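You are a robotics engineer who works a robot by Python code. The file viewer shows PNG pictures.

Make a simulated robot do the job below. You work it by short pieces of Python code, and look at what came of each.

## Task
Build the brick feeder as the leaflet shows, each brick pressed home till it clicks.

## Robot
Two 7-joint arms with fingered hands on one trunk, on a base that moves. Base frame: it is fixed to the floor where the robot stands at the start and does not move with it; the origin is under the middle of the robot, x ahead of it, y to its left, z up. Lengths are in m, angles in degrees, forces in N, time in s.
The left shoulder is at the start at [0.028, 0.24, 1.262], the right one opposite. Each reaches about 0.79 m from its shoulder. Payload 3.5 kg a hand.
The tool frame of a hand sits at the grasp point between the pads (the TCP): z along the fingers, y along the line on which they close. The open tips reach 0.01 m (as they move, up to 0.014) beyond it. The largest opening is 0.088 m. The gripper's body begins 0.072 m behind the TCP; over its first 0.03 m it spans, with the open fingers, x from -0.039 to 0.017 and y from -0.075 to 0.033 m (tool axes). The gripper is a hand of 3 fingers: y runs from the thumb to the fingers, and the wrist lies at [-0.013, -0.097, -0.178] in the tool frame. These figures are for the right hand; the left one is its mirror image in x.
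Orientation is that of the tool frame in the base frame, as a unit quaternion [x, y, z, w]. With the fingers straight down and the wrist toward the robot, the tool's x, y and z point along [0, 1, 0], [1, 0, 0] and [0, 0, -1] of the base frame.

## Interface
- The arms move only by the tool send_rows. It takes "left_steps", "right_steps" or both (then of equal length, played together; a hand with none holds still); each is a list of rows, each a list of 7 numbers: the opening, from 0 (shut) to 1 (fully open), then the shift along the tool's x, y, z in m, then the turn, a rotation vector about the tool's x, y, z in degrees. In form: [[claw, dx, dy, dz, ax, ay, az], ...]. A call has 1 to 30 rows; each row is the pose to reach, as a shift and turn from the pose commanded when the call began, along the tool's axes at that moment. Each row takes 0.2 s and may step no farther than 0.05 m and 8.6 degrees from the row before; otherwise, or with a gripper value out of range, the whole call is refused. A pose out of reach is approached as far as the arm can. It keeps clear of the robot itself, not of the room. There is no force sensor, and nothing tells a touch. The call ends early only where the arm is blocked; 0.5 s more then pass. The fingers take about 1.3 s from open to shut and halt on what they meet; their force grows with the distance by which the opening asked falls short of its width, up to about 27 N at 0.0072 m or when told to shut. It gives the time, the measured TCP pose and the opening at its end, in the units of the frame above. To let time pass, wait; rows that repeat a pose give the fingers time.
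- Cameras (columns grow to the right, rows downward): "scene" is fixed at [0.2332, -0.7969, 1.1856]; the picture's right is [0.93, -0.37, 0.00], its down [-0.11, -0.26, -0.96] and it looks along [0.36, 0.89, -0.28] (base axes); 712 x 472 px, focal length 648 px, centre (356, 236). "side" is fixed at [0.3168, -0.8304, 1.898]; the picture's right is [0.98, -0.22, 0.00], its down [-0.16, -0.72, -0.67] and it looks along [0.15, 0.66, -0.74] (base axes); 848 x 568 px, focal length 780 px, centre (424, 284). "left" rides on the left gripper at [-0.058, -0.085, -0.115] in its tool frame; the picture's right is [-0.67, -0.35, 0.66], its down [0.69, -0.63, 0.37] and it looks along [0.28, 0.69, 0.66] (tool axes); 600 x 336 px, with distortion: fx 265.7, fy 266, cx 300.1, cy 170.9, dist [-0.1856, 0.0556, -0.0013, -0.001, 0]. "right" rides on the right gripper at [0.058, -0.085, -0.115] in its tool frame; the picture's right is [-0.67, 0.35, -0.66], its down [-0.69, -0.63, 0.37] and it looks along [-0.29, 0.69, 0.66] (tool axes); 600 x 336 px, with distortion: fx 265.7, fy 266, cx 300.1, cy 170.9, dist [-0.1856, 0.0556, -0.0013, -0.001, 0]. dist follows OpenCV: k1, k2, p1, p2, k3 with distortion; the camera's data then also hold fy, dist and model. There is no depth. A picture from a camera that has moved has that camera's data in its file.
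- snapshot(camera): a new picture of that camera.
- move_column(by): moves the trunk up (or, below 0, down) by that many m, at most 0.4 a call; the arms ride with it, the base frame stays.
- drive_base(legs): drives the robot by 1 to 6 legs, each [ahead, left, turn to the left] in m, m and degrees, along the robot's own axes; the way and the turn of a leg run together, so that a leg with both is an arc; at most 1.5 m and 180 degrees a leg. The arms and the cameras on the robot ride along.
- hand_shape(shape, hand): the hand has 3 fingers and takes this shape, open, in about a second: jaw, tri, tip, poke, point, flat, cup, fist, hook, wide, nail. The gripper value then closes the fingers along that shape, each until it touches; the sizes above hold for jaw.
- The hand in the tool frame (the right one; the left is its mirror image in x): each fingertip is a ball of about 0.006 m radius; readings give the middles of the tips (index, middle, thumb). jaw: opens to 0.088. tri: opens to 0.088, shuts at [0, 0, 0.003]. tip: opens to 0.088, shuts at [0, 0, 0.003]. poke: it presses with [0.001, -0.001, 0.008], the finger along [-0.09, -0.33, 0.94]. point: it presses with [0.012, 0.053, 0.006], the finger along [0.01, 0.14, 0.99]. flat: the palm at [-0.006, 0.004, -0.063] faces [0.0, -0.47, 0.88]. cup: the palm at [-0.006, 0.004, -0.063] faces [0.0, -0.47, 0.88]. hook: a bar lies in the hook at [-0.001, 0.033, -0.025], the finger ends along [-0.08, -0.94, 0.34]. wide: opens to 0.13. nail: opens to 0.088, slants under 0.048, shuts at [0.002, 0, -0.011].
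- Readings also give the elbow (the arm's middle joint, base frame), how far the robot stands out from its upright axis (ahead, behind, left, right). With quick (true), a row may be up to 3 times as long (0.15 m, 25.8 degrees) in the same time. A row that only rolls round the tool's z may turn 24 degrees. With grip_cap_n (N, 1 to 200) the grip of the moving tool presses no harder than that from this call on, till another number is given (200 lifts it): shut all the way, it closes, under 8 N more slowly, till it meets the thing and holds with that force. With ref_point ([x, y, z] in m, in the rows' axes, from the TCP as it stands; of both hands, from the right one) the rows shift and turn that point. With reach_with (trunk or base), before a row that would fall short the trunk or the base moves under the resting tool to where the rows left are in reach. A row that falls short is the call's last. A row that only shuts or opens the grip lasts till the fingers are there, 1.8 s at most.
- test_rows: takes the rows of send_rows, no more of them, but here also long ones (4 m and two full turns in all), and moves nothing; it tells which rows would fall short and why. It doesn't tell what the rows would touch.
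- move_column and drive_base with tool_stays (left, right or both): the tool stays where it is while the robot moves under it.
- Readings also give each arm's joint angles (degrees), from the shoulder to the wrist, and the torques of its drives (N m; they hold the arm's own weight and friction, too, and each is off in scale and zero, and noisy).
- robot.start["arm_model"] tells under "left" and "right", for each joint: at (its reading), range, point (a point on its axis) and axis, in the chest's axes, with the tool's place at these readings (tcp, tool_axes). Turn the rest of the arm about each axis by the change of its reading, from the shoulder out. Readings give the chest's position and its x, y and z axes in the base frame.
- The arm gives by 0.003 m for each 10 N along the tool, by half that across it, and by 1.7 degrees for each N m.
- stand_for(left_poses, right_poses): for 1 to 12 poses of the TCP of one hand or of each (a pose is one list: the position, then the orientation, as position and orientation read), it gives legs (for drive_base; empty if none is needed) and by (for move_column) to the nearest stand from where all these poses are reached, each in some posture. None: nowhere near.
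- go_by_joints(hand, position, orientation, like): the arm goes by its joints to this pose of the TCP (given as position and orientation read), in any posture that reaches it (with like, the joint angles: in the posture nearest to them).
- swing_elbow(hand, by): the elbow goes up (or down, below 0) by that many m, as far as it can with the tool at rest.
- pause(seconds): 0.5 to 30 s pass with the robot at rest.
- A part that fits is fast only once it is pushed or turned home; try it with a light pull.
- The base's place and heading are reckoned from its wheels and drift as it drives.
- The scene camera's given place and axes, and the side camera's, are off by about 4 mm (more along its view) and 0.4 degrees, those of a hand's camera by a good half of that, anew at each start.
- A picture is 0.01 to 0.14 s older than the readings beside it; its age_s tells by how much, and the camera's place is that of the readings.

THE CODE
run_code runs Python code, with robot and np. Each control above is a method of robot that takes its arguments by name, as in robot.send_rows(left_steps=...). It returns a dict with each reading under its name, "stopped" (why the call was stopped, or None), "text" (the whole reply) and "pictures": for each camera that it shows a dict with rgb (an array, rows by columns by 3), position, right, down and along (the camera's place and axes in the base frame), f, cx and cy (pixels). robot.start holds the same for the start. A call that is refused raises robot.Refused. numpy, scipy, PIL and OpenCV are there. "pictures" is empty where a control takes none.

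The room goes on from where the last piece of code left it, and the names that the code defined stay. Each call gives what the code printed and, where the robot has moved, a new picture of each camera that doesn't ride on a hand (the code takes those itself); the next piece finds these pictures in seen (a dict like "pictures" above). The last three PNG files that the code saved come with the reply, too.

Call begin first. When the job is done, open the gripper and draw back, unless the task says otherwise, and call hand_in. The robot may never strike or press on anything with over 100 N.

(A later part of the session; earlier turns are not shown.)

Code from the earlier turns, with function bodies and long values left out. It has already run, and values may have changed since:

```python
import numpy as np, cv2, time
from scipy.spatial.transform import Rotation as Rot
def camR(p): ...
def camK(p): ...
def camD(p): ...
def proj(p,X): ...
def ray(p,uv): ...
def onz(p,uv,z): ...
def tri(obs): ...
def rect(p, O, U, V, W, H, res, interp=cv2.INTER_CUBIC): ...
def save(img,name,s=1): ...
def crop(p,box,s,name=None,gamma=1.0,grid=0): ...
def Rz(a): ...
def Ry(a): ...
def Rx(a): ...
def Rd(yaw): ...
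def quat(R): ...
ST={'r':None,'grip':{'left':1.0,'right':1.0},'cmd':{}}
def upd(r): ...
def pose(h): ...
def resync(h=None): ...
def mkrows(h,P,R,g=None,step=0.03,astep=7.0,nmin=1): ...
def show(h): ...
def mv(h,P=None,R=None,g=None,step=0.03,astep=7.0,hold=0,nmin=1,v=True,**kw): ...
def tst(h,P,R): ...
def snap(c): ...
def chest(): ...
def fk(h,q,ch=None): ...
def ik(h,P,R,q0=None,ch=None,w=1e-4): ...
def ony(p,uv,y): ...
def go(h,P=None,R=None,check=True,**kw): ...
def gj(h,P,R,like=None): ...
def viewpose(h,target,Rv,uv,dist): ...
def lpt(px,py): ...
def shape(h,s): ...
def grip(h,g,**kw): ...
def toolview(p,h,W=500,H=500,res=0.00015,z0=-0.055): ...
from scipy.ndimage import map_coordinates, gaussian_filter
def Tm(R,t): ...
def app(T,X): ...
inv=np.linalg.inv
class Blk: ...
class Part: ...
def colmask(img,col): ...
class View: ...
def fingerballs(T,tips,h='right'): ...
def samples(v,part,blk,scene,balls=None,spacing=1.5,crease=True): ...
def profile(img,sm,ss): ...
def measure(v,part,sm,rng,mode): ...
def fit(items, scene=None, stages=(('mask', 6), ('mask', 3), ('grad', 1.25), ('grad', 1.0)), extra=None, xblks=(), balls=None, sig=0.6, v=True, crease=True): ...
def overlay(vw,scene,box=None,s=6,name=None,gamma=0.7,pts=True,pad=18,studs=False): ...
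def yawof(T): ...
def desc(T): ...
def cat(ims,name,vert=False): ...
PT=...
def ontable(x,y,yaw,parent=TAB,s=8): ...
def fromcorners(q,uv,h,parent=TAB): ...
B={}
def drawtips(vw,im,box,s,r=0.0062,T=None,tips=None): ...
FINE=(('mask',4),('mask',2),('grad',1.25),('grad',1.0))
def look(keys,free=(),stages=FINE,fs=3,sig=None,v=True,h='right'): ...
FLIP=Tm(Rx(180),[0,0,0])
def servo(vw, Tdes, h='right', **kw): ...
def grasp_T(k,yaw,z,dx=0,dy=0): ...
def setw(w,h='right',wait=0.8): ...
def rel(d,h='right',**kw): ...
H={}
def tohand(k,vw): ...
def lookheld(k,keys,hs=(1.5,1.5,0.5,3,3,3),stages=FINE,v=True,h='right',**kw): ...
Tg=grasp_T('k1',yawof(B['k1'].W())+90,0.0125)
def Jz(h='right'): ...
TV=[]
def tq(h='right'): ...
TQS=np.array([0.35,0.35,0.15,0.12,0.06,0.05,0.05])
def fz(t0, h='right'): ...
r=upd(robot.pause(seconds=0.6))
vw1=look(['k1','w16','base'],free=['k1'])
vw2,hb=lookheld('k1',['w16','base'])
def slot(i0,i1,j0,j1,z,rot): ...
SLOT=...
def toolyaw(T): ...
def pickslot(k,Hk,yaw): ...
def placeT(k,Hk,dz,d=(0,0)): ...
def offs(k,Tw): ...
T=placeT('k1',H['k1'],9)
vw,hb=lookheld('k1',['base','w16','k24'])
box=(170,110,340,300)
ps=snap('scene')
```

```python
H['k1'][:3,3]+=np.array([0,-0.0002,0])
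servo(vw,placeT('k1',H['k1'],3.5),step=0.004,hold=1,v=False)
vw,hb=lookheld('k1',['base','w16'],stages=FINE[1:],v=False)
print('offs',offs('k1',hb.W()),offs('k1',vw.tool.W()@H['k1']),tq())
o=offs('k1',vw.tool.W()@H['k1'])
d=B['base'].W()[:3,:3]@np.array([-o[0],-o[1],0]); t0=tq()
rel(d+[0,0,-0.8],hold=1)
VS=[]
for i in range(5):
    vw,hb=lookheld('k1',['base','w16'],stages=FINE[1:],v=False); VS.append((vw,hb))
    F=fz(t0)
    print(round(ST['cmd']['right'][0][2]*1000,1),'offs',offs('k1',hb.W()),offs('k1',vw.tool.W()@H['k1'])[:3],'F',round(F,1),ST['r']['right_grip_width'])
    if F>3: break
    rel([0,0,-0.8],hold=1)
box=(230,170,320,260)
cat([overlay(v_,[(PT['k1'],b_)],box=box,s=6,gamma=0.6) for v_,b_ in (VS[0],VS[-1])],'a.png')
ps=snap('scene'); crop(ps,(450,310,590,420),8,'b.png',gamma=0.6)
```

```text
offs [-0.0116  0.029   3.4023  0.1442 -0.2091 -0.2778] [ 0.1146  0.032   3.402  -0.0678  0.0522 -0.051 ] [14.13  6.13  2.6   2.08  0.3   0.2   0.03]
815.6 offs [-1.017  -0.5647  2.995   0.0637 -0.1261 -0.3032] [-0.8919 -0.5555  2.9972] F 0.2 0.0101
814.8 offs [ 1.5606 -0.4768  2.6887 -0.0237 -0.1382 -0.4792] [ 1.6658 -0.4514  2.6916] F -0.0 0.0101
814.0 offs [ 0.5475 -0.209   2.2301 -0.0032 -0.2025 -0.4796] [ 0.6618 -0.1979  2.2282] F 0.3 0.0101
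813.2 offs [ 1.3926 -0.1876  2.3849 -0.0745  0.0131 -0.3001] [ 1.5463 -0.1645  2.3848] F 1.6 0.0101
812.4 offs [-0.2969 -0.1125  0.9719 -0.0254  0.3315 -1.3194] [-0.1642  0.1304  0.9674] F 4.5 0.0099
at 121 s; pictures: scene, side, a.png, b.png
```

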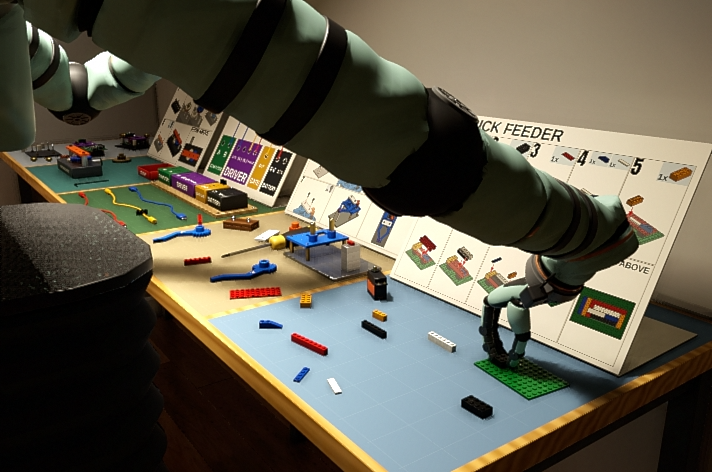

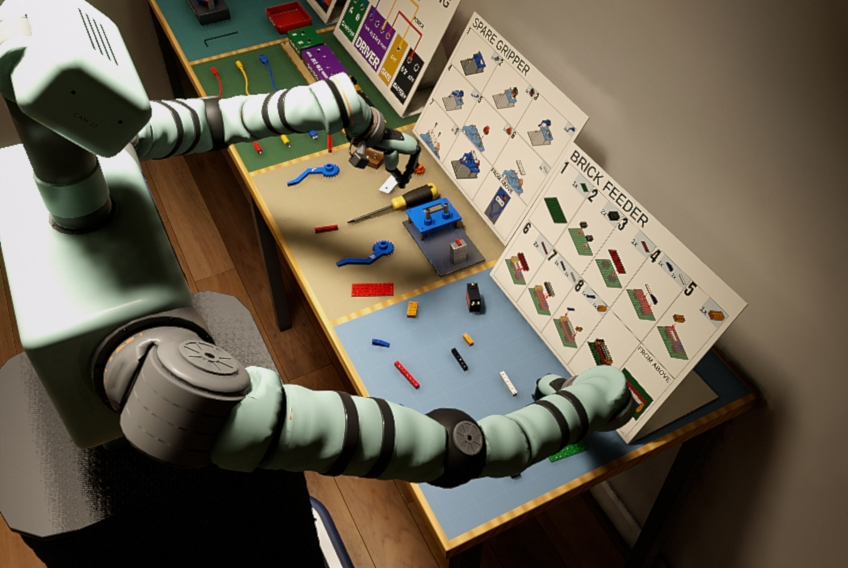

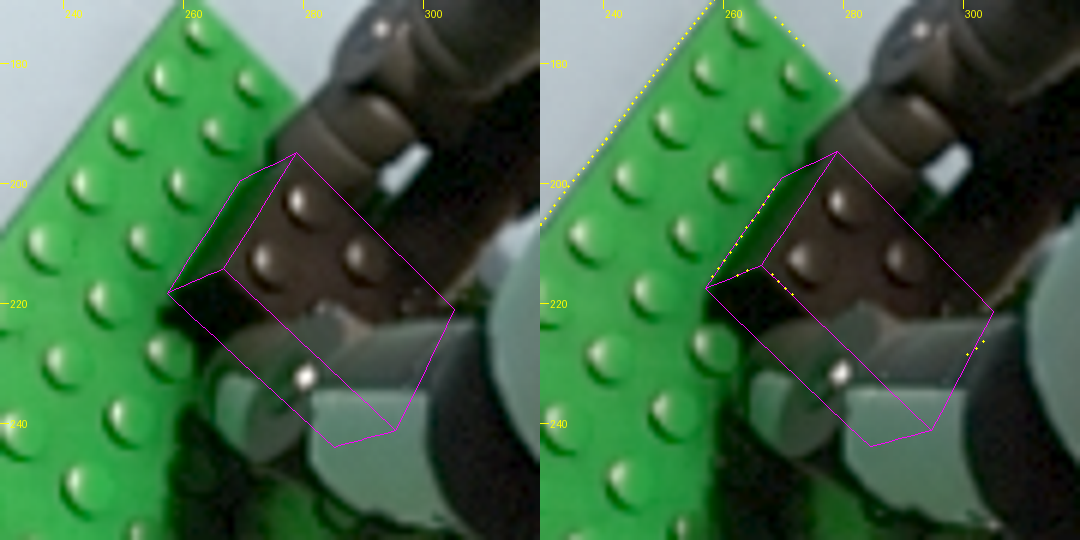

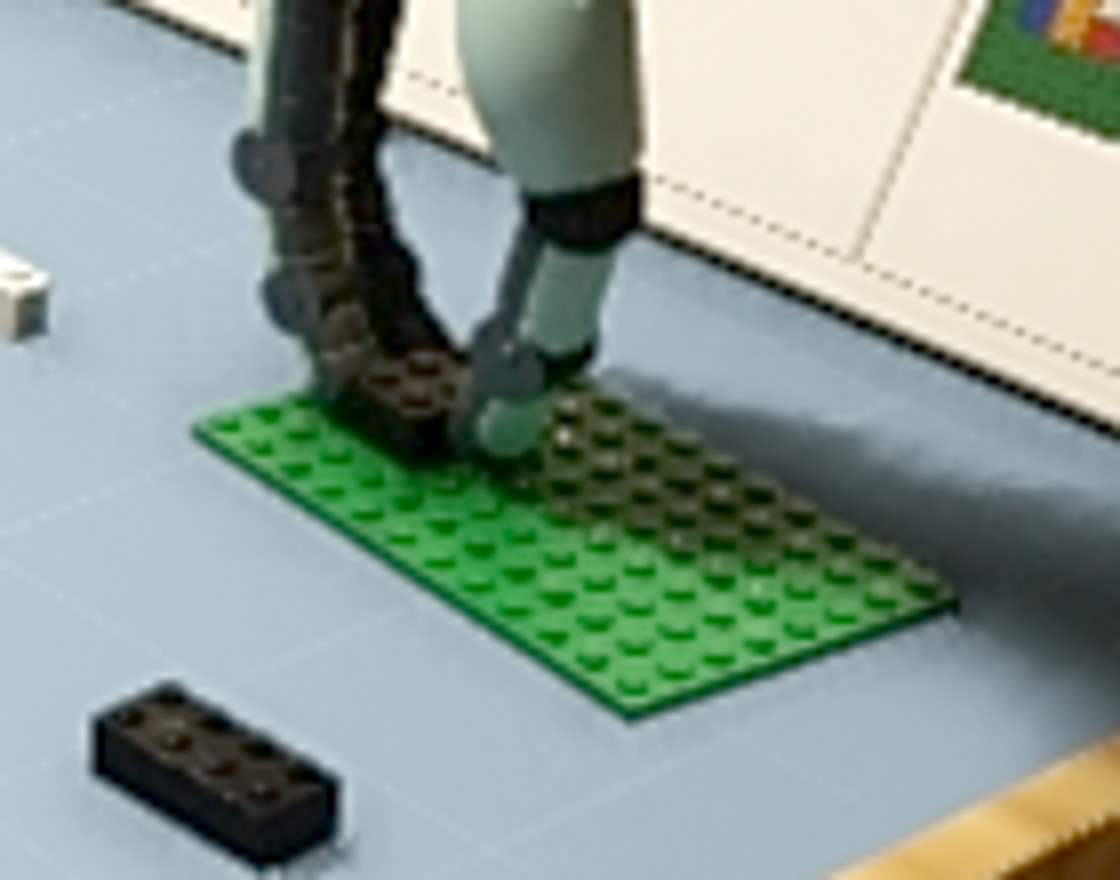

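```python
def gray(p): return cv2.cvtColor(p['rgb'],cv2.COLOR_RGB2GRAY)
def flowcheck(v0,v1,pts):
    uv=proj(v0.pic(),pts).astype(np.float32)
    n,st,er=cv2.calcOpticalFlowPyrLK(gray(v0.p),gray(v1.p),uv.reshape(-1,1,2),None,winSize=(11,11),maxLevel=1)
    n=n.reshape(-1,2); return n-uv, proj(v1.pic(),pts)-uv
sp=app(B['base'].W(),np.array([[(i-5.5)*0.008,(j-3.5)*0.008,0.0045] for i,j in [(0,0),(3,0),(6,0),(6,1),(8,1)]]))
for a,b in zip(VS[:-1],VS[1:]):
    f,g=flowcheck(a[0],b[0],sp); print(np.round(f.ravel(),2)); print(np.round(g.ravel(),2),b[0].p['tp'],np.round(b[0].tool.sd,2)); print()
overlay(VS[-1][0],[(PT['k1'],VS[-1][1]),(PT['base'],B['base']),(PT['w16'],B['w16'])],box=(0,0,400,336),s=4,name='a.png')
```

```text
[ 1.01 -1.19  0.74 -1.23  0.81 -1.05  0.83 -0.98  0.89 -0.81]
[ 1.9  -2.76  2.3  -3.25  2.76 -3.82  2.64 -3.87  2.95 -4.26] [ 0.6674 -0.1997  0.8154] [0.08 0.07 0.27 0.18 0.19 0.06]

[-0.42 -0.02 -0.65  0.25 -0.5   0.15 -0.47  0.21 -0.69  0.13]
[-0.55  0.44 -0.75  0.65 -1.    0.92 -0.92  0.98 -1.1   1.2 ] [ 0.6674 -0.1995  0.8155] [0.06 0.25 0.3  0.17 0.18 0.05]

[ 0.27 -0.3   0.36 -0.61  0.43 -0.6   0.38 -0.56  0.4  -0.4 ]
[ 0.45 -0.8   0.57 -1.01  0.71 -1.26  0.65 -1.29  0.75 -1.47] [ 0.6676 -0.1996  0.8151] [0.07 0.07 0.25 0.18 0.18 0.06]

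[ 0.05 -0.19 -0.19  0.21 -0.1   0.23 -0.07  0.21 -0.27  0.22]
[-0.26  0.54 -0.55  0.98 -0.94  1.58 -0.76  1.71 -1.05  2.21] [ 0.6661 -0.1986  0.8144] [0.07 0.06 0.24 0.17 0.18 0.05]
at 121 s; pictures: a.png
```

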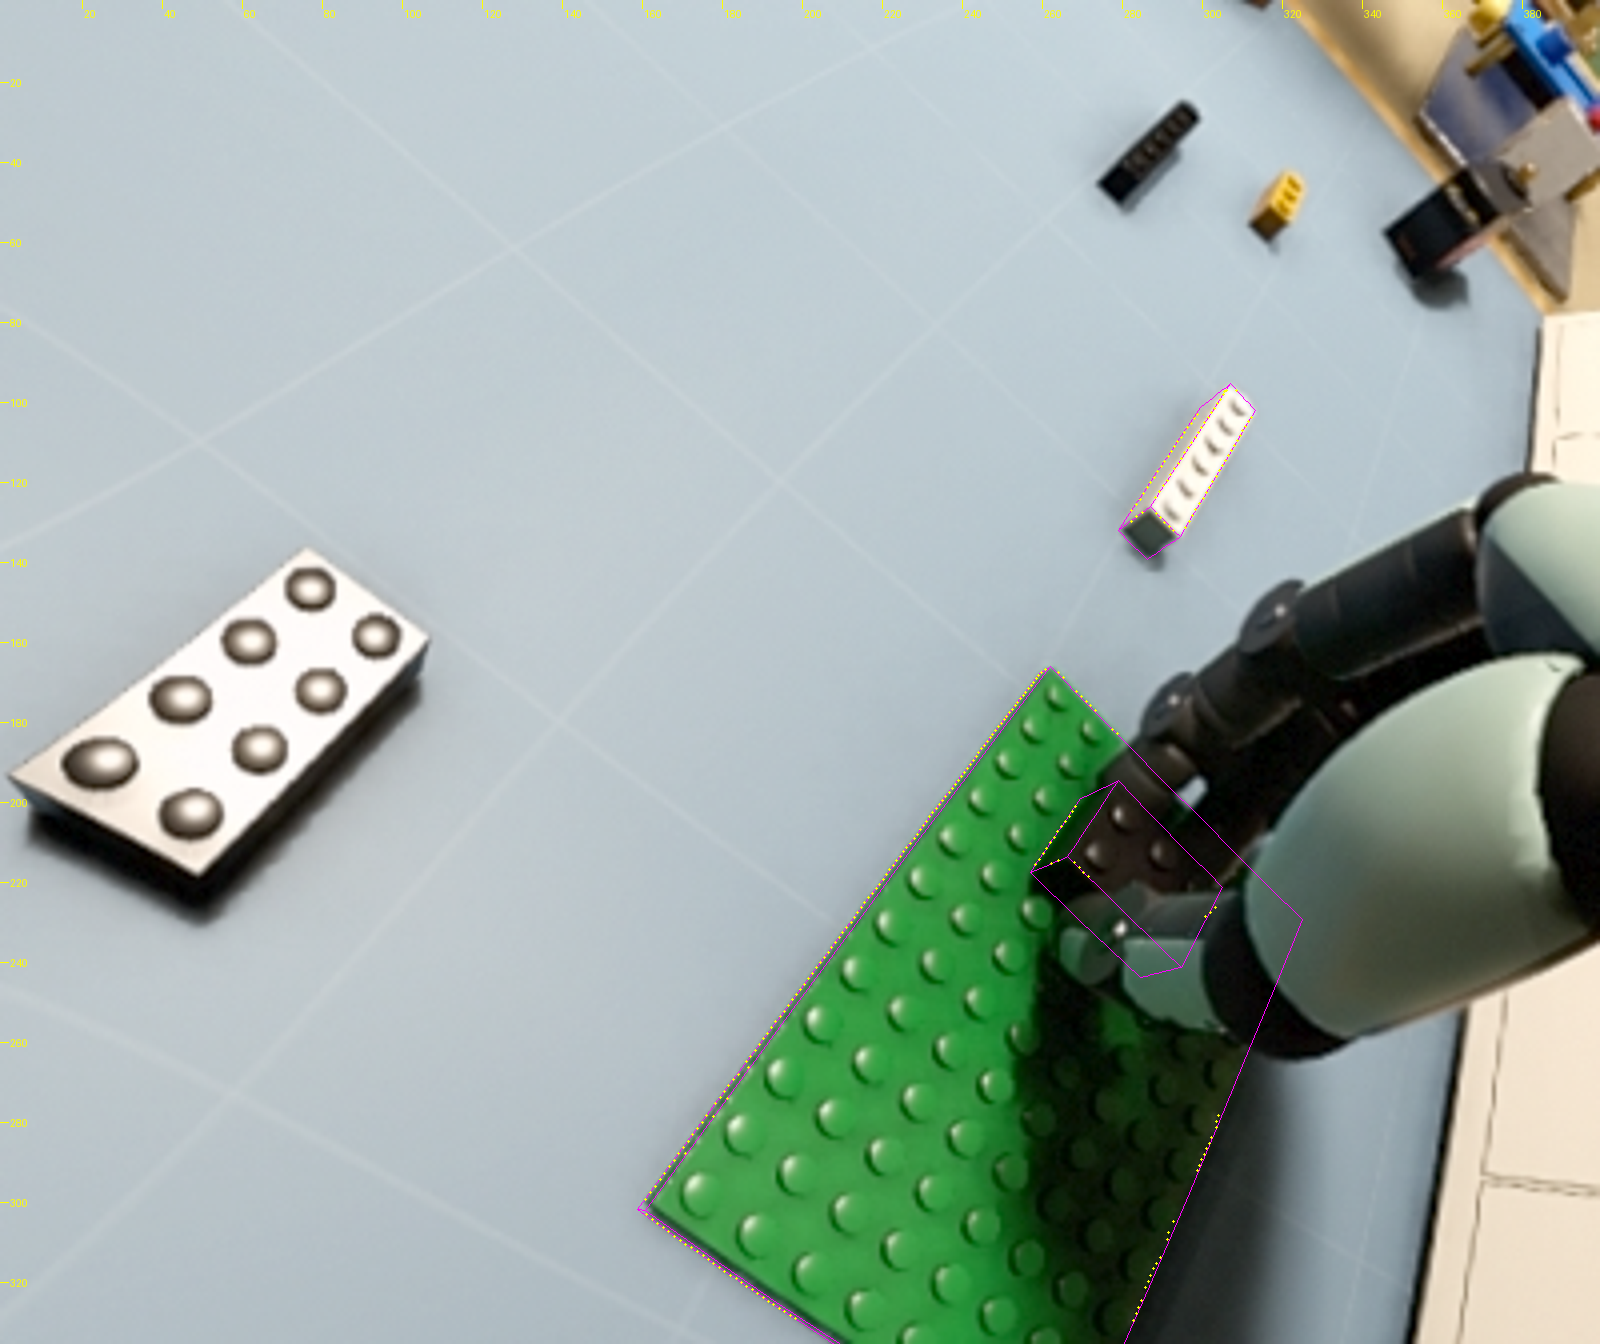

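```python
lib4=r'''
def gsearch(items,blk,dofs,rng,step,scene=None,balls=None,prior=1.0):
    ds=0.125; R_=10; ss=np.arange(-R_,R_+1e-6,ds); G=[];Js=[]
    for vw,pt,b in items:
        if not any(blk is x for x in b.chain()+vw.tool.chain()): continue
        if any(blk is x for x in b.chain()) and any(blk is x for x in vw.tool.chain()): continue
        sc=[(p2,b2) for v2,p2,b2 in items if v2 is vw]+list(scene or [])
        sm=samples(vw,pt,b,sc,None if balls is None else balls(vw))
        if sm is None: continue
        c=profile((vw.img/255.)**0.8*255,sm,ss); g=np.zeros(c.shape[:2]); g[:,4:-4]=np.linalg.norm(c[:,8:]-c[:,:-8],axis=2)
        m=profile(vw.mask(pt.col),sm,ss)[...,0]
        mi=np.maximum(np.roll(m,10,1),np.roll(m,28,1)); mo=np.roll(m,-14,1)
        sc_=np.log1p(g/25)*(0.35+0.65*mi)*np.where(sm['sil'][:,None],1-0.6*mo,0.7)
        G.append(gaussian_filter(sc_,(0,1.5)))
        J=[]
        for k in dofs:
            blk.x[k]+=0.1; uv=proj(vw.pic(),app(b.W(),sm['X'])); blk.x[k]-=0.1
            J.append(((uv-sm['uv'])*sm['n']).sum(1)/0.1)
        Js.append(np.array(J).T)
    if not G: return
    G=np.vstack(G); J=np.vstack(Js); ar=np.arange(len(G))
    ax=[np.arange(-r,r+1e-6,s_) for r,s_ in zip(rng,step)]
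    C=np.stack(np.meshgrid(*ax,indexing='ij'),-1).reshape(-1,len(dofs))
    best=None
    S_=np.zeros(len(C))
    for a in range(0,len(C),4000):
        I=np.clip(np.rint((C[a:a+4000]@J.T+R_)/ds).astype(int),0,len(ss)-1); S_[a:a+4000]=G[ar[None],I].sum(1)
    S_-=prior*0.5*(((C+blk.x[dofs])/np.maximum(blk.sig[dofs],1e-3))**2).sum(1)
    i=S_.argmax(); blk.x[dofs]+=C[i]; return S_[i]/len(G)
GR=(('grad',1.25),('grad',1.0),('grad',1.0))
def solve(vw,keys,free=(),fs=3,rng=3.0,v=True,scene=None):
    items=[(vw,PT[k],B[k]) for k in keys]
    st=[it for it,k in zip(items,keys) if k not in free]
    for k in free: B[k].bake(); B[k].sig=np.array([fs,fs,0,0,0,fs],float)
    if st: gsearch(st,vw.tool,[0,1,2],[rng]*3,[rng/10]*3,scene=[(PT[k],B[k]) for k in free]+list(scene or [])); 
    if st: fit(st,stages=GR[:1],v=False,scene=[(PT[k],B[k]) for k in free]+list(scene or []))
    for k in free:
        for r_ in ([fs*1.5,fs*1.5,fs*3],[1,1,2]):
            gsearch(items,B[k],[0,1,5],r_,[r_[0]/12,r_[1]/12,r_[2]/8],scene=scene)
    fit(items,stages=GR,v=v,scene=scene)
    for k in free: B[k].bake(); B[k].sig[:]=0
    if v:
        print('tool',desc(vw.tool.W()),'corr',np.round(vw.tool.x,2))
        for k in free: print(k,'world',desc(B[k].W()),'| in tool',desc(inv(vw.tool.W())@B[k].W()@FLIP))
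    return vw
TS=(0.7,0.7,0.7,.15,.15,.15)
def look(keys,free=(),h='right',sig=TS,**kw): return solve(View(snap(h),sig=sig),keys,free,**kw)
def solveheld(vw,k,keys,hs=(1.0,1.0,0.4,2,2,2),v=True,rng=3.0):
    hb=Blk(H[k],hs,parent=vw.tool)
    st=[(vw,PT[j],B[j]) for j in keys]; items=st+[(vw,PT[k],hb)]
    if st: gsearch(st,vw.tool,[0,1,2],[rng]*3,[rng/10]*3,scene=[(PT[k],hb)])
    gsearch(items,hb,[0,1,5],[2*hs[0],2*hs[1],2*hs[5]],[hs[0]/6,hs[1]/6,hs[5]/4])
    fit(items,stages=GR,v=v)
    if v: print('tool',desc(vw.tool.W()),'corr',np.round(vw.tool.x,2),'\nheld',desc(hb.T()@FLIP),'d',np.round(hb.x,2),'sd',np.round(hb.sd,2))
    return vw,hb
def lookheld(k,keys,h='right',**kw): return solveheld(View(snap(h),sig=TS),k,keys,**kw)
'''
open('lib4.py','w').write(lib4); exec(lib4)
t=time.time()
VS2=[]
for v_,_ in VS:
    vw,hb=solveheld(View(v_.p,sig=TS),'k1',['base','w16'],v=False); VS2.append((vw,hb))
    print('offs',offs('k1',hb.W()),offs('k1',vw.tool.W()@H['k1'])[:3],np.round(vw.tool.x,2))
print(time.time()-t)
for a,b in zip(VS2[:-1],VS2[1:]):
    f,g=flowcheck(a[0],b[0],sp); print(np.round((f-g).ravel(),2))
overlay(vw,[(PT['k1'],hb),(PT['base'],B['base'])],box=(140,150,340,336),s=7,name='a.png',studs=True)
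```

```text
offs [-0.224  -0.4602  2.5417 -0.019  -0.0875 -0.2746] [-0.1023 -0.4418  2.5376] [ 0.64 -1.08 -0.82 -0.05 -0.07 -0.07]
offs [ 0.0803 -0.2001  1.4145 -0.0451 -0.0747 -0.4167] [ 0.2064 -0.1645  1.4101] [-0.74  0.75 -0.65 -0.02 -0.04 -0.14]
offs [-0.2198 -0.0793  1.6022 -0.0631 -0.1    -0.3945] [-0.0858 -0.0574  1.5936] [-0.67  0.85 -0.56 -0.01 -0.02 -0.1 ]
offs [-0.0155  0.0696  1.1858 -0.0382 -0.0243 -0.283 ] [0.1159 0.101  1.1805] [-0.69  0.77 -0.58 -0.03 -0.05 -0.09]
offs [-0.303  -0.1179  0.9858 -0.0232  0.258  -1.099 ] [-0.163  0.124  0.982] [ 0.8   0.05 -0.08  0.01 -0.04 -0.09]
3.6595382690429688
[ 0.17 -0.   -0.14 -0.04 -0.09  0.07 -0.11  0.08 -0.06  0.14]
[ 0.07 -0.32  0.    0.    0.03 -0.16  0.04 -0.16  0.   -0.19]
[-0.11  0.28 -0.03 -0.02  0.01  0.06  0.05  0.05  0.11  0.19]
[ 0.09 -0.38 -0.05 -0.02  0.02 -0.05  0.   -0.07 -0.11 -0.1 ]
at 121 s; pictures: a.png
```

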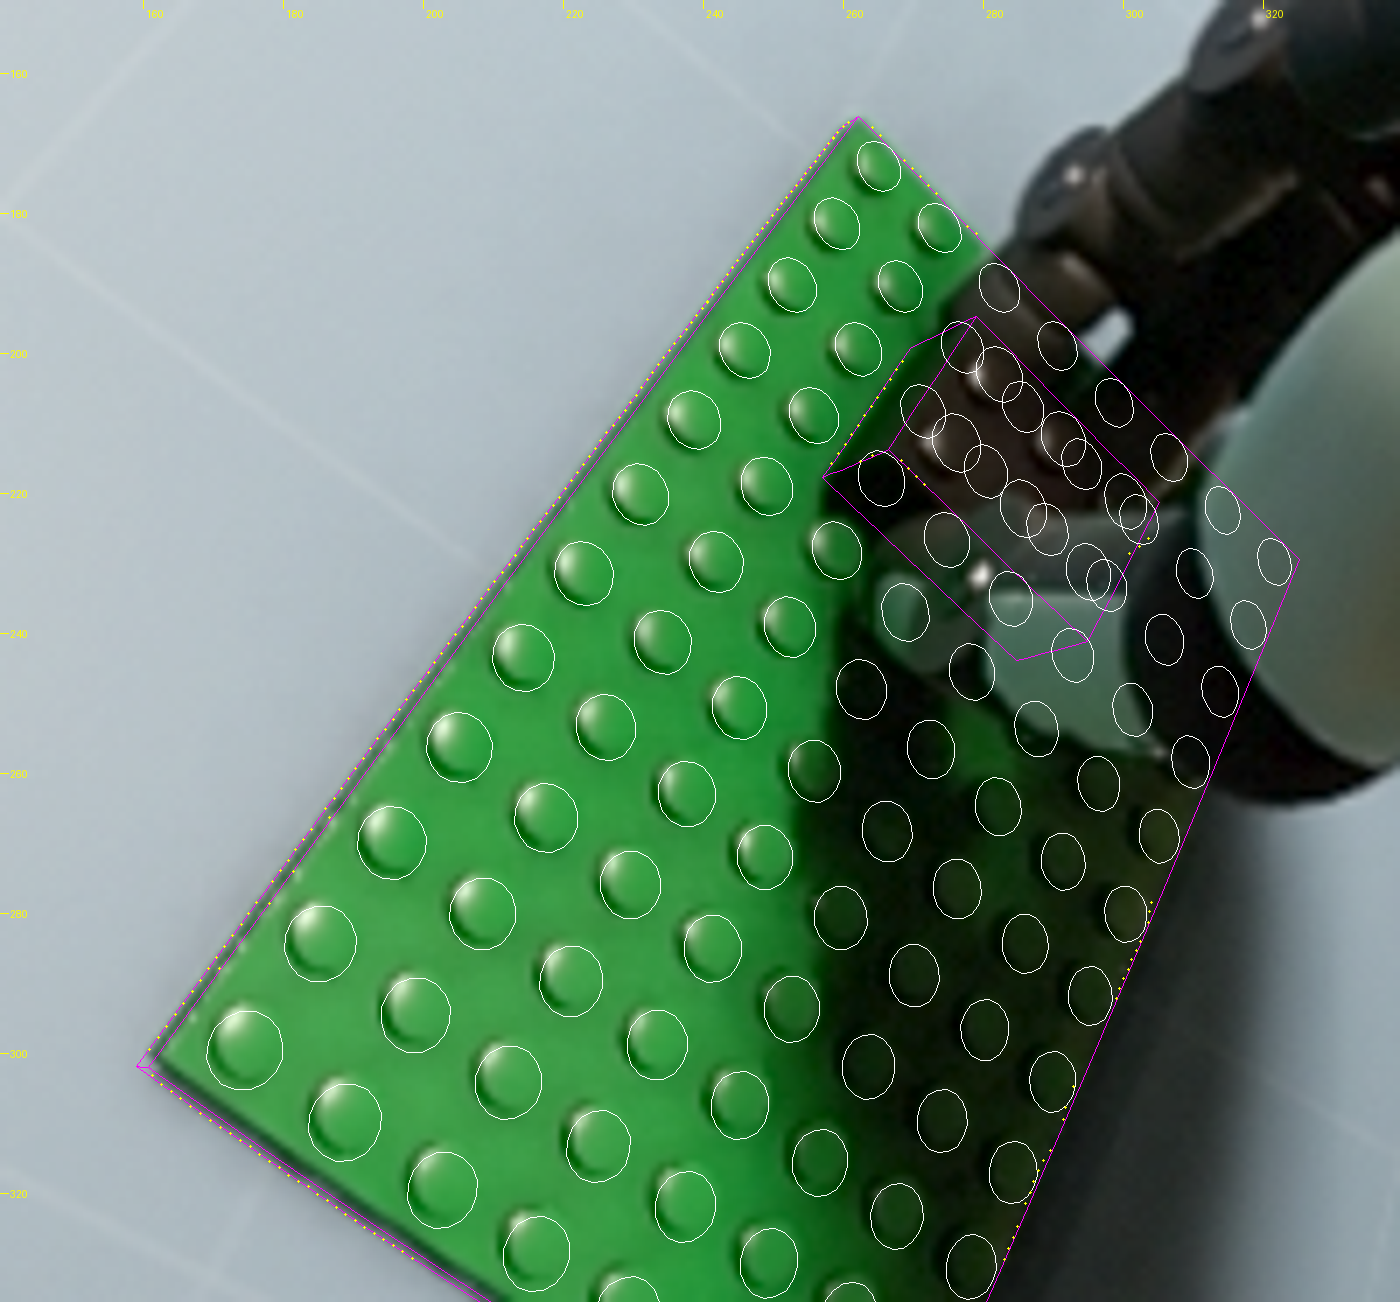

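```python
for i in range(3):
    rel([0,0,-0.8],hold=1)
    vw,hb=lookheld('k1',['base','w16'],v=False,hs=(1,1,1,3,3,3))
    F=fz(t0)
    print(round(ST['cmd']['right'][0][2]*1000,1),'offs',offs('k1',hb.W()),offs('k1',vw.tool.W()@H['k1'])[:3],'F',round(F,1),ST['r']['right_grip_width'],ST['r']['right_fingertips'])
    if F>9: break
im0=overlay(vw,[(PT['k1'],hb)],box=(230,170,320,260),s=6,gamma=0.6)
rel([0,0,1.5],hold=1)
setw(0.028)
rel([0,0,18],step=0.01,hold=1)
def placed(k,dz=0.0): B[k]=Blk(Tm(np.eye(3),[0,0,dz*1e-3])@SLOT[k],parent=B['base'])
def check(k,views,keys,hs=(1.5,1.5,1.5,4,4,4),v=True):
    b=Blk(B[k].T(),hs,parent=B[k].parent)
    items=[]
    for vw in views:
        st=[(vw,PT[j],B[j]) for j in keys]; gsearch(st,vw.tool,[0,1,2],[3]*3,[.3]*3,scene=[(PT[k],b)]); items+=st
    fit(items,stages=GR[:1],v=False,scene=[(PT[k],b)])
    items+=[(vw,PT[k],b) for vw in views]
    gsearch(items,b,[0,1,2],[2*hs[0],2*hs[1],2*hs[2]],[hs[0]/6,hs[1]/6,hs[2]/6])
    gsearch(items,b,[0,1,5],[1,1,2*hs[5]],[.125,.125,hs[5]/6])
    fit(items,stages=GR,v=v)
    print(k,'offs',np.round(offs(k,b.W()),2),'sd',np.round(b.sd,2)); return b
placed('k1',0.8)
va=View(snap('right'),sig=TS)
go('right',(0.66,-0.25,0.845),Rd(20),hold=1)
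vb=View(snap('right'),sig=TS)
b=check('k1',[va,vb],['base','w16'])
cat([im0]+[overlay(v_,[(PT['k1'],b)],s=7,gamma=0.6) for v_ in (va,vb)],'a.png')
```

```text
811.6 offs [-0.48   -0.1672  0.7865  0.0151  0.5069 -1.4145] [-0.4348 -0.0222  0.8207] F 4.8 0.0098 [[0.0067, 0.0113, 0.0038], [-0.0073, 0.0112, 0.0038], [0.0011, -0.0121, 0.003]]
810.8 offs [-0.6332 -0.0159  0.7123  0.2034  0.5779 -1.3556] [-0.5943  0.1362  0.751 ] F 6.8 0.0093 [[0.0067, 0.0113, 0.0038], [-0.0073, 0.0112, 0.0038], [0.0011, -0.0121, 0.003]]
810.0 offs [-0.7558  0.2413  0.6329 -0.1604  0.5815 -0.5092] [-0.8315  0.1579  0.6701] F 7.9 0.0089 [[0.0063, 0.0109, 0.0031], [-0.0073, 0.0112, 0.0038], [0.0003, -0.0123, 0.0027]]
grip right 0.0305 [[0.0079, 0.0207, 0.0028], [-0.0069, 0.0195, 0.0036], [-0.0004, -0.02, 0.0017]] None
0.0294 [[0.0079, 0.0207, 0.0028], [-0.0066, 0.0191, 0.0034], [-0.0004, -0.02, 0.0017]]
right pos [ 0.6596 -0.251   0.8452] err mm [-0.4 -1.   0.2] rot err [ 0.23  0.12 -0.05] w 0.0276 q [37.2, 48.1, -52.5, 88.8, 46.5, -58.9, 64.4] stopped None
ri76/base n=242 mad=0.18 mean=-0.05; ri76/w16 n=65 mad=0.07 mean=+0.04; ri77/base n=267 mad=0.10 mean=+0.04; ri77/w16 n=141 mad=0.11 mean=-0.06; ri76/k1 n=46 mad=0.29 mean=+0.16; ri77/k1 n=66 mad=0.12 mean=+0.03
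k1 offs [-0.02 -0.03  1.22  0.26  2.13 -0.1 ] sd [0.17 0.18 0.33 1.   1.19 0.6 ]
at 130 s; pictures: scene, side, a.png
```

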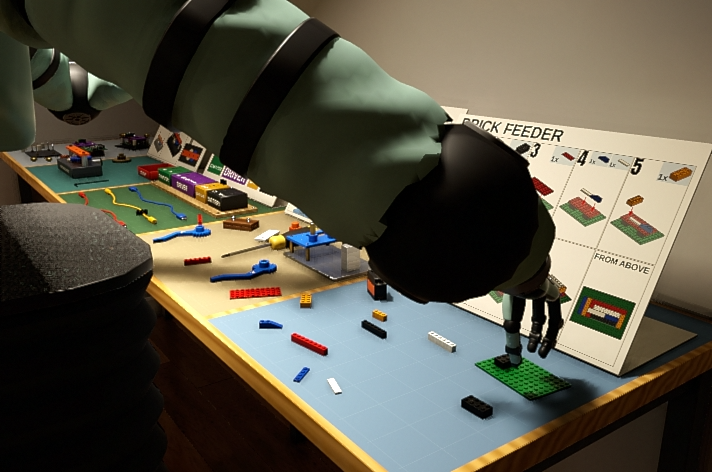

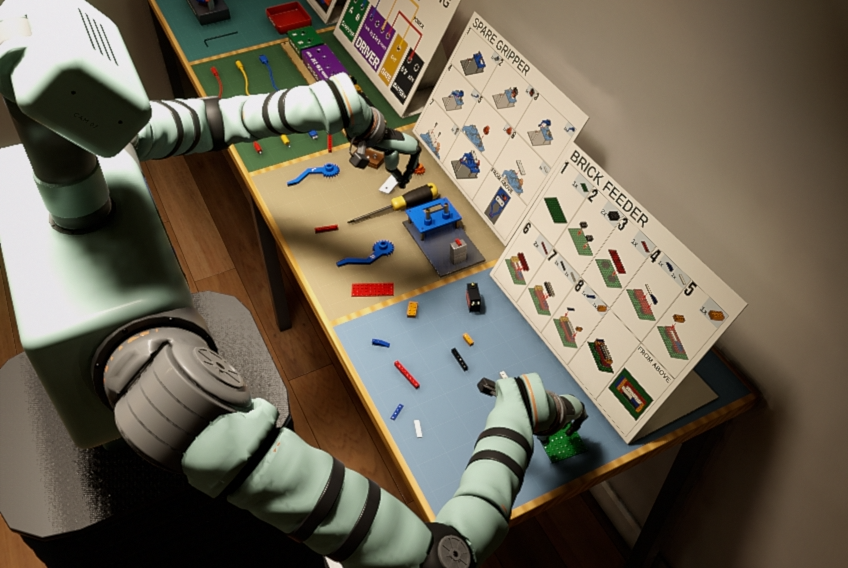

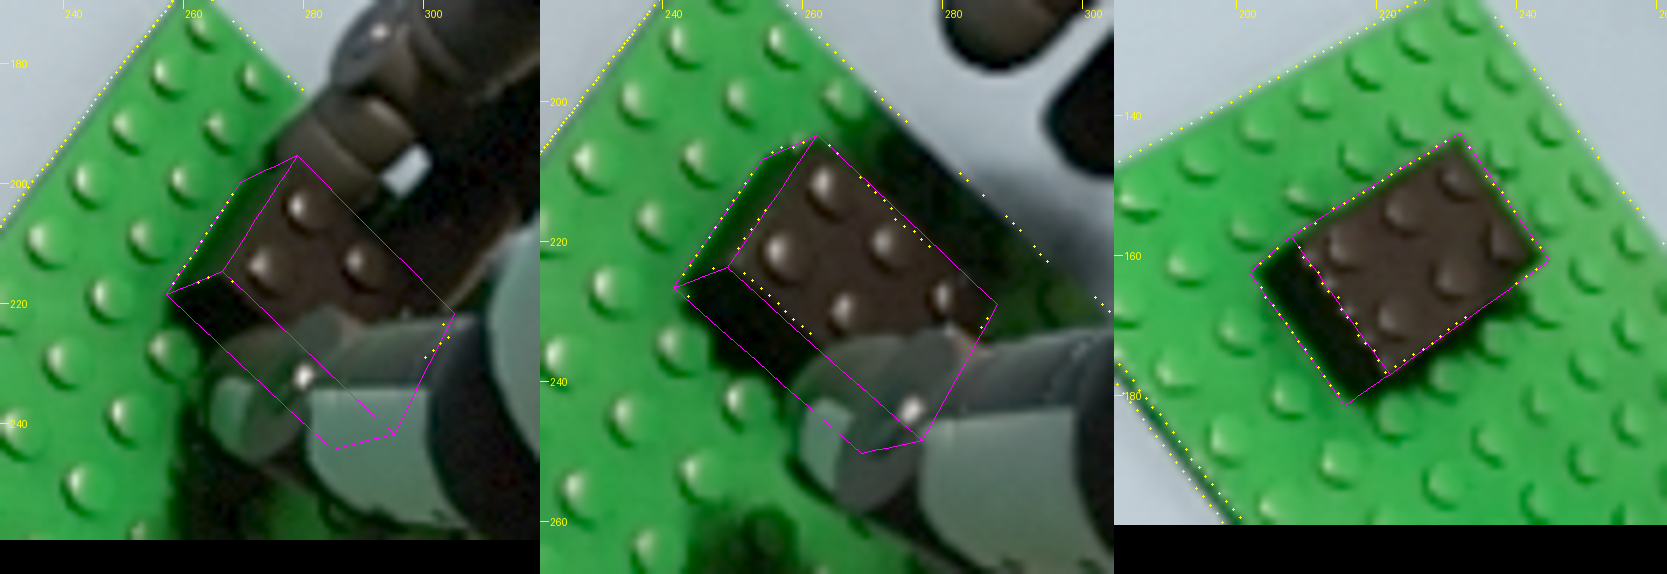

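```python
vb_before=vb
go('right',(0.665,-0.21,0.86),Rd(8))
r=shape('right','poke'); print(r['right_fingertips'],r['right_grip_width'])
POKE=np.array([0.001,-0.001,0.008])
def bpt(i,j,z): return app(B['base'].W(),np.array([(i+0.5-6)*0.008,(j+0.5-4)*0.008,z*1e-3]))
Rp=Rd(8); tgt=bpt(2.5,3,3.2+9.6+1.7+1.2)
go('right',tgt-Rp@POKE+[0,0,0.006],Rp,step=0.015,hold=1)
vw=look(['base','w16'])
print(ST['r']['right_fingertips'])
box=(200,150,340,290)
drawtips(vw,overlay(vw,[(PT['k1'],b)],box=box,s=6,gamma=0.6),box,6).save('a.png')
ps=snap('scene'); crop(ps,(450,290,590,420),7,'b.png',gamma=0.6)
```

```text
right pos [ 0.6648 -0.211   0.8609] err mm [-0.2 -1.   0.9] rot err [0.16 0.01 0.03] w 0.0276 q [39.5, 39.3, -49.8, 87.5, 42.9, -75.1, 81.5] stopped None
[[0.0008, 0.0038, 0.004], [-0.0079, -0.0035, -0.0345], [0.0093, 0.0004, -0.0311]] 0.0001
right pos [ 0.6681 -0.1995  0.8302] err mm [-0.4 -0.   1.2] rot err [0.16 0.01 0.03] w 0.0001 q [39.4, 35.3, -51.4, 80.8, 38.6, -70.2, 80.3] stopped None
ri78/base n=198 mad=0.13 mean=+0.01; ri78/w16 n=187 mad=0.16 mean=-0.15
tool xyz mm [ 666.62 -198.88  829.75] rpy [179.91  -0.14  97.9 ] corr [-1.48  0.62 -0.45 -0.01 -0.08 -0.13]
[[0.0022, 0.0, 0.0016], [-0.0076, -0.0034, -0.0389], [0.0044, -0.0036, -0.034]]
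at 135 s; pictures: scene, side, a.png, b.png
```

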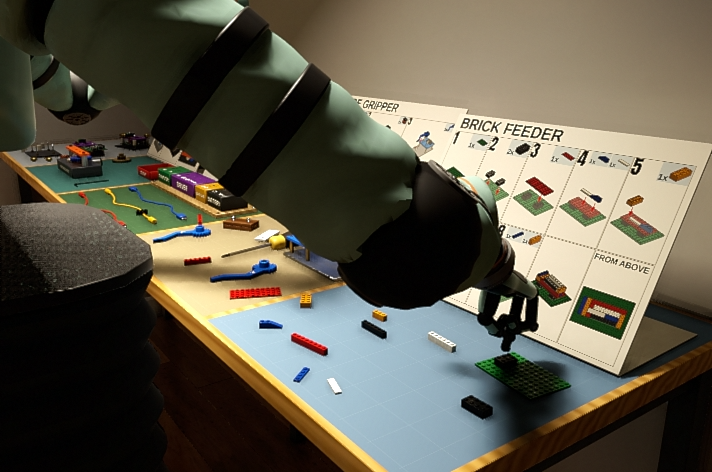

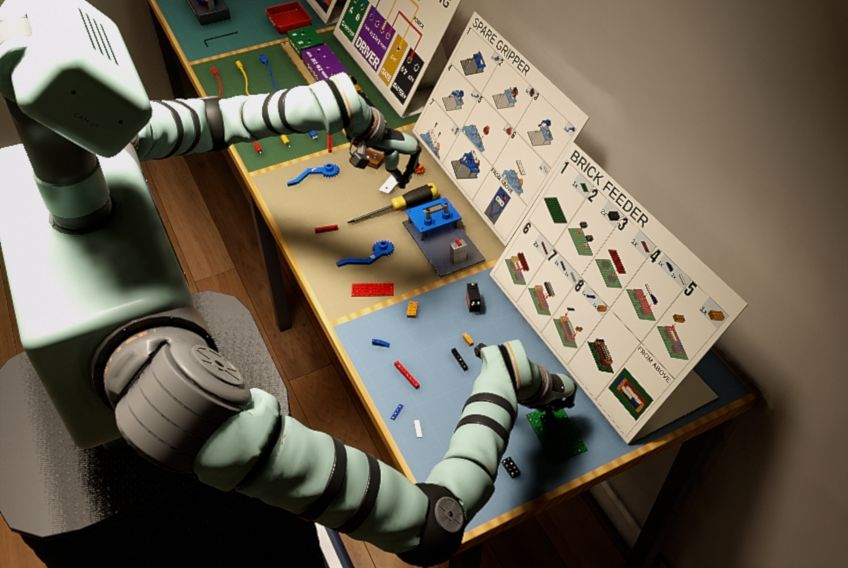

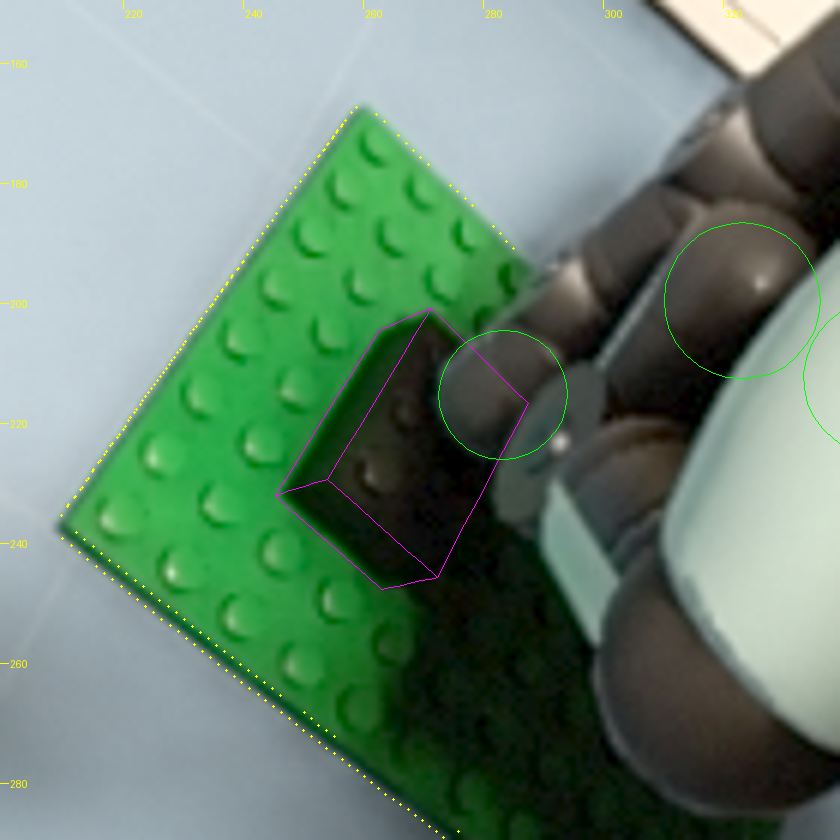

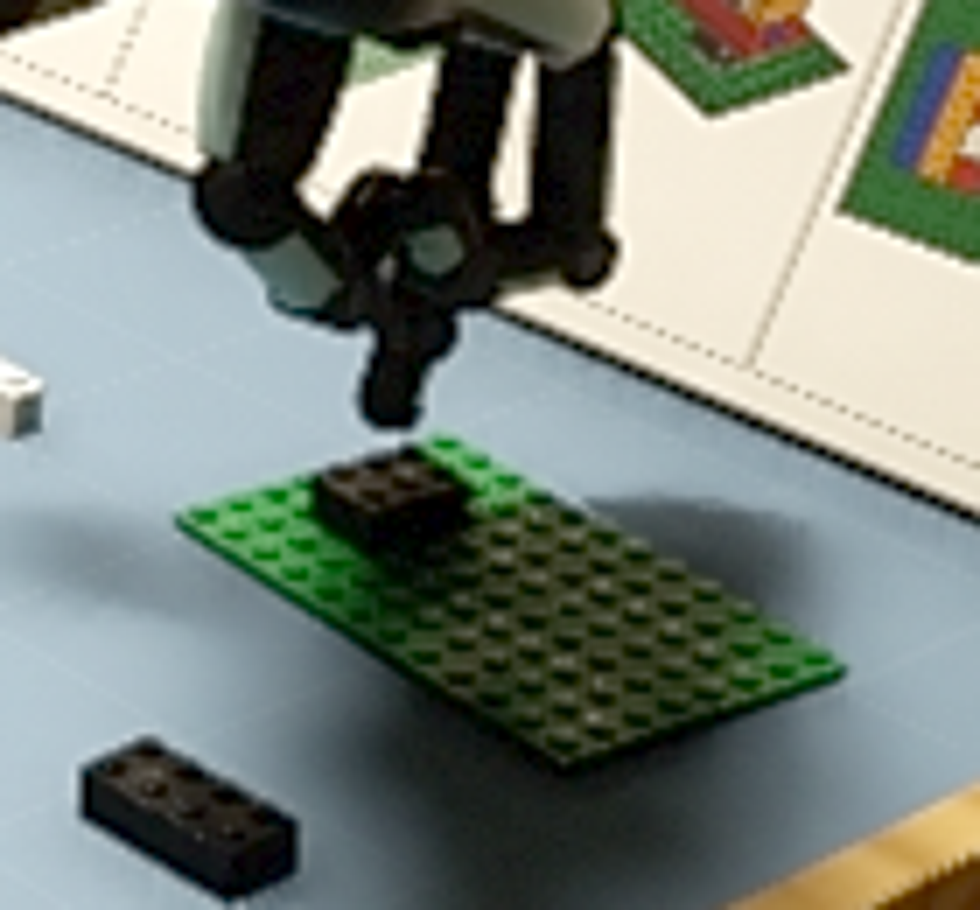

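```python
rel([0.8,-0.5,-3],hold=1); t0=tq()
PV=[]
for i in range(11):
    rel([0,0,-1.5],hold=1); r=ST['r']; F=fz(t0)
    vw=View(snap('right'),sig=TS); PV.append(vw)
    print(round(ST['cmd']['right'][0][2]*1000,1),r['right_position'],'F',round(F,1),r['right_fingertips'][0],r['stopped'])
    if F>24 or r['stopped']: break
box=(235,175,315,265)
cat([crop(v_.p,box,4,gamma=0.6) for v_ in PV[::2]],'a.png')
ps=snap('scene'); crop(ps,(450,290,590,420),7,'b.png',gamma=0.6)
```

```text
824.5 [0.6694, -0.2011, 0.8251] F -0.4 [0.0022, 0.0, 0.0016] None
823.0 [0.669, -0.1993, 0.8245] F 0.2 [0.0022, 0.0, 0.0016] None
821.5 [0.6678, -0.2001, 0.8238] F 2.7 [0.0022, 0.0, 0.0016] None
820.0 [0.6683, -0.2, 0.8234] F 3.6 [0.0023, -0.0009, 0.0021] None
818.5 [0.6695, -0.2009, 0.823] F 6.9 [0.0023, -0.0009, 0.0021] None
817.0 [0.6699, -0.1996, 0.8219] F 11.0 [0.0016, -0.0019, 0.0019] None
815.5 [0.671, -0.199, 0.823] F 12.0 [0.0016, -0.0019, 0.0019] None
clock: 140.0
left_position: [0.5013, 0.1518, 1.0488]
left_orientation: [0.617, 0.787, -0.001, 0.002]
left_grip_width: 0.0
left_shape: jaw
left_fingertips: [[-0.0059, -0.0032, 0.0005], [0.0081, 0.0007, 0.0021], [0.0013, 0.0021, 0.0]]
left_joint angles: [40.1, 43.7, -28.2, 119.9, 74.4, -118.4, 90.2]
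left_joint torques: [7.82, 5.1, 5.42, 2.96, -0.17, 0.07, 0.06]
left_elbow: [0.2071, 0.3057, 1.1041]
right_position: [0.6706, -0.1991, 0.8226]
right_orientation: [0.655, 0.756, 0.004, -0.002]
right_grip_width: 0.0001
right_shape: poke
right_fingertips: [[0.0016, -0.0019, 0.0019], [-0.0076, -0.0034, -0.0389], [0.0044, -0.0036, -0.034]]
right_joint angles: [39.6, 34.3, -51.8, 77.9, 37.4, -67.4, 79.2]
right_joint torques: [6.13, 5.45, 1.44, -0.51, 0.26, -0.46, -0.16]
right_elbow: [0.4017, -0.4469, 1.0698]
right joints allow a turn about the tool's z of: [80.0, -40.0]
trunk travel left (down, up): [-0.334, 0.12]
robot x, y, heading: [0.0903, -0.1488, 14.3]
stands out: [0.586, 0.252, 0.489, 0.443]
chest position: [0.0718, -0.1529, 1.2583]
chest axes: [[0.9671, 0.251, -0.0411], [-0.2512, 0.9679, -0.0008], [0.0396, 0.0111, 0.9992]]
Traceback (most recent call last):
  File "code31", line 5, in <module>
    rel([0,0,-1.5],hold=1); r=ST['r']; F=fz(t0)
    ~~~^^^^^^^^^^^^^^^^^^^
  File "code22", line 3, in rel
    kw.setdefault('v',False); return go(h,ST['cmd'][h][0]+np.array(d,float)*1e-3,check=False,**kw)
                                     ~~^^^^^^^^^^^^^^^^^^^^^^^^^^^^^^^^^^^^^^^^^^^^^^^^^^^^^^^^^^^
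  File "code8", line 15, in go
    print(r['text']); resync(h); raise RuntimeError('fell short')
                                 ^^^^^^^^^^^^^^^^^^^^^^^^^^^^^^^^
RuntimeError: fell short
at 140 s; pictures: scene, side
```

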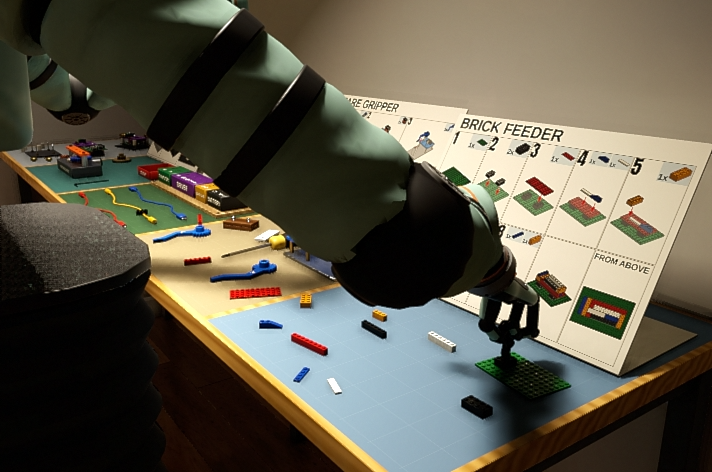

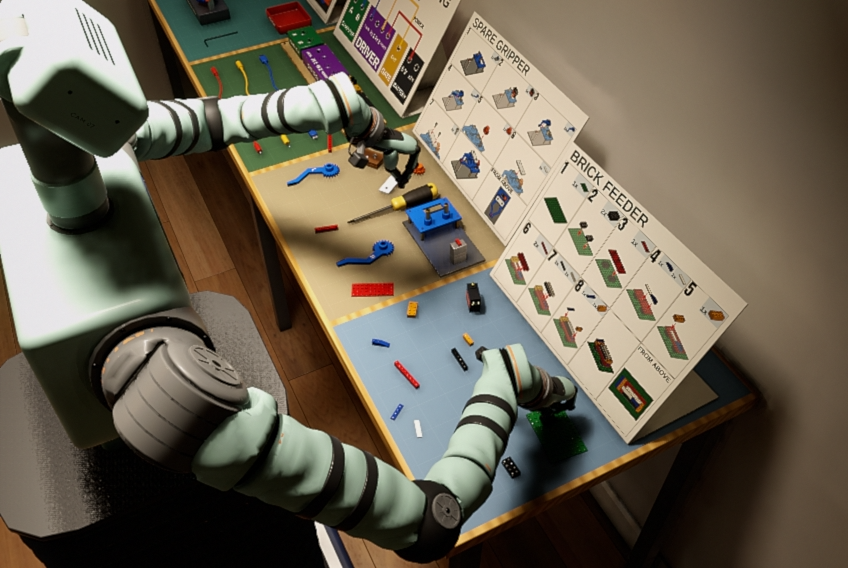

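```python
pc,Rc=PV[-1].p['cmd']; ST['cmd']['right']=(pc+[0,0,-0.0015],Rc)
def rel(d,h='right',**kw):
    kw.setdefault('v',False); return mv(h,ST['cmd'][h][0]+np.array(d,float)*1e-3,**kw)
print(fz(t0)); PV.append(View(snap('right'),sig=TS))
for v_ in PV:
    v_.tool.x[:]=0
    b=check('k1',[v_],['base','w16'],hs=(0.1,0.1,1.5,0.2,0.2,0.2),v=False)
box=(235,175,315,265)
cat([crop(v_.p,box,5,gamma=0.6) for v_ in (PV[0],PV[3],PV[5],PV[7])],'a.png')
```

```text
12.031589656796791
k1 offs [ 0.05 -0.03  1.51  0.01  0.02  0.  ] sd [0.08 0.09 0.25 0.2  0.2  0.19]
k1 offs [ 0.05 -0.03  1.57  0.01  0.02  0.01] sd [0.08 0.09 0.25 0.2  0.2  0.19]
k1 offs [ 0.05 -0.03  1.41  0.01  0.01 -0.  ] sd [0.08 0.09 0.25 0.2  0.2  0.19]
k1 offs [ 0.04 -0.02  1.32  0.01  0.01 -0.01] sd [0.08 0.09 0.25 0.2  0.2  0.19]
k1 offs [ 0.02 -0.01  1.13  0.01 -0.01  0.  ] sd [0.08 0.09 0.25 0.2  0.2  0.19]
k1 offs [ 0.    0.    1.09 -0.   -0.02  0.03] sd [0.08 0.09 0.25 0.2  0.2  0.19]
k1 offs [-0.05  0.03  1.16 -0.03 -0.02  0.06] sd [0.08 0.09 0.27 0.2  0.2  0.19]
k1 offs [-0.05  0.03  1.08 -0.03 -0.02  0.05] sd [0.08 0.09 0.27 0.2  0.2  0.19]
at 140 s; pictures: a.png
```

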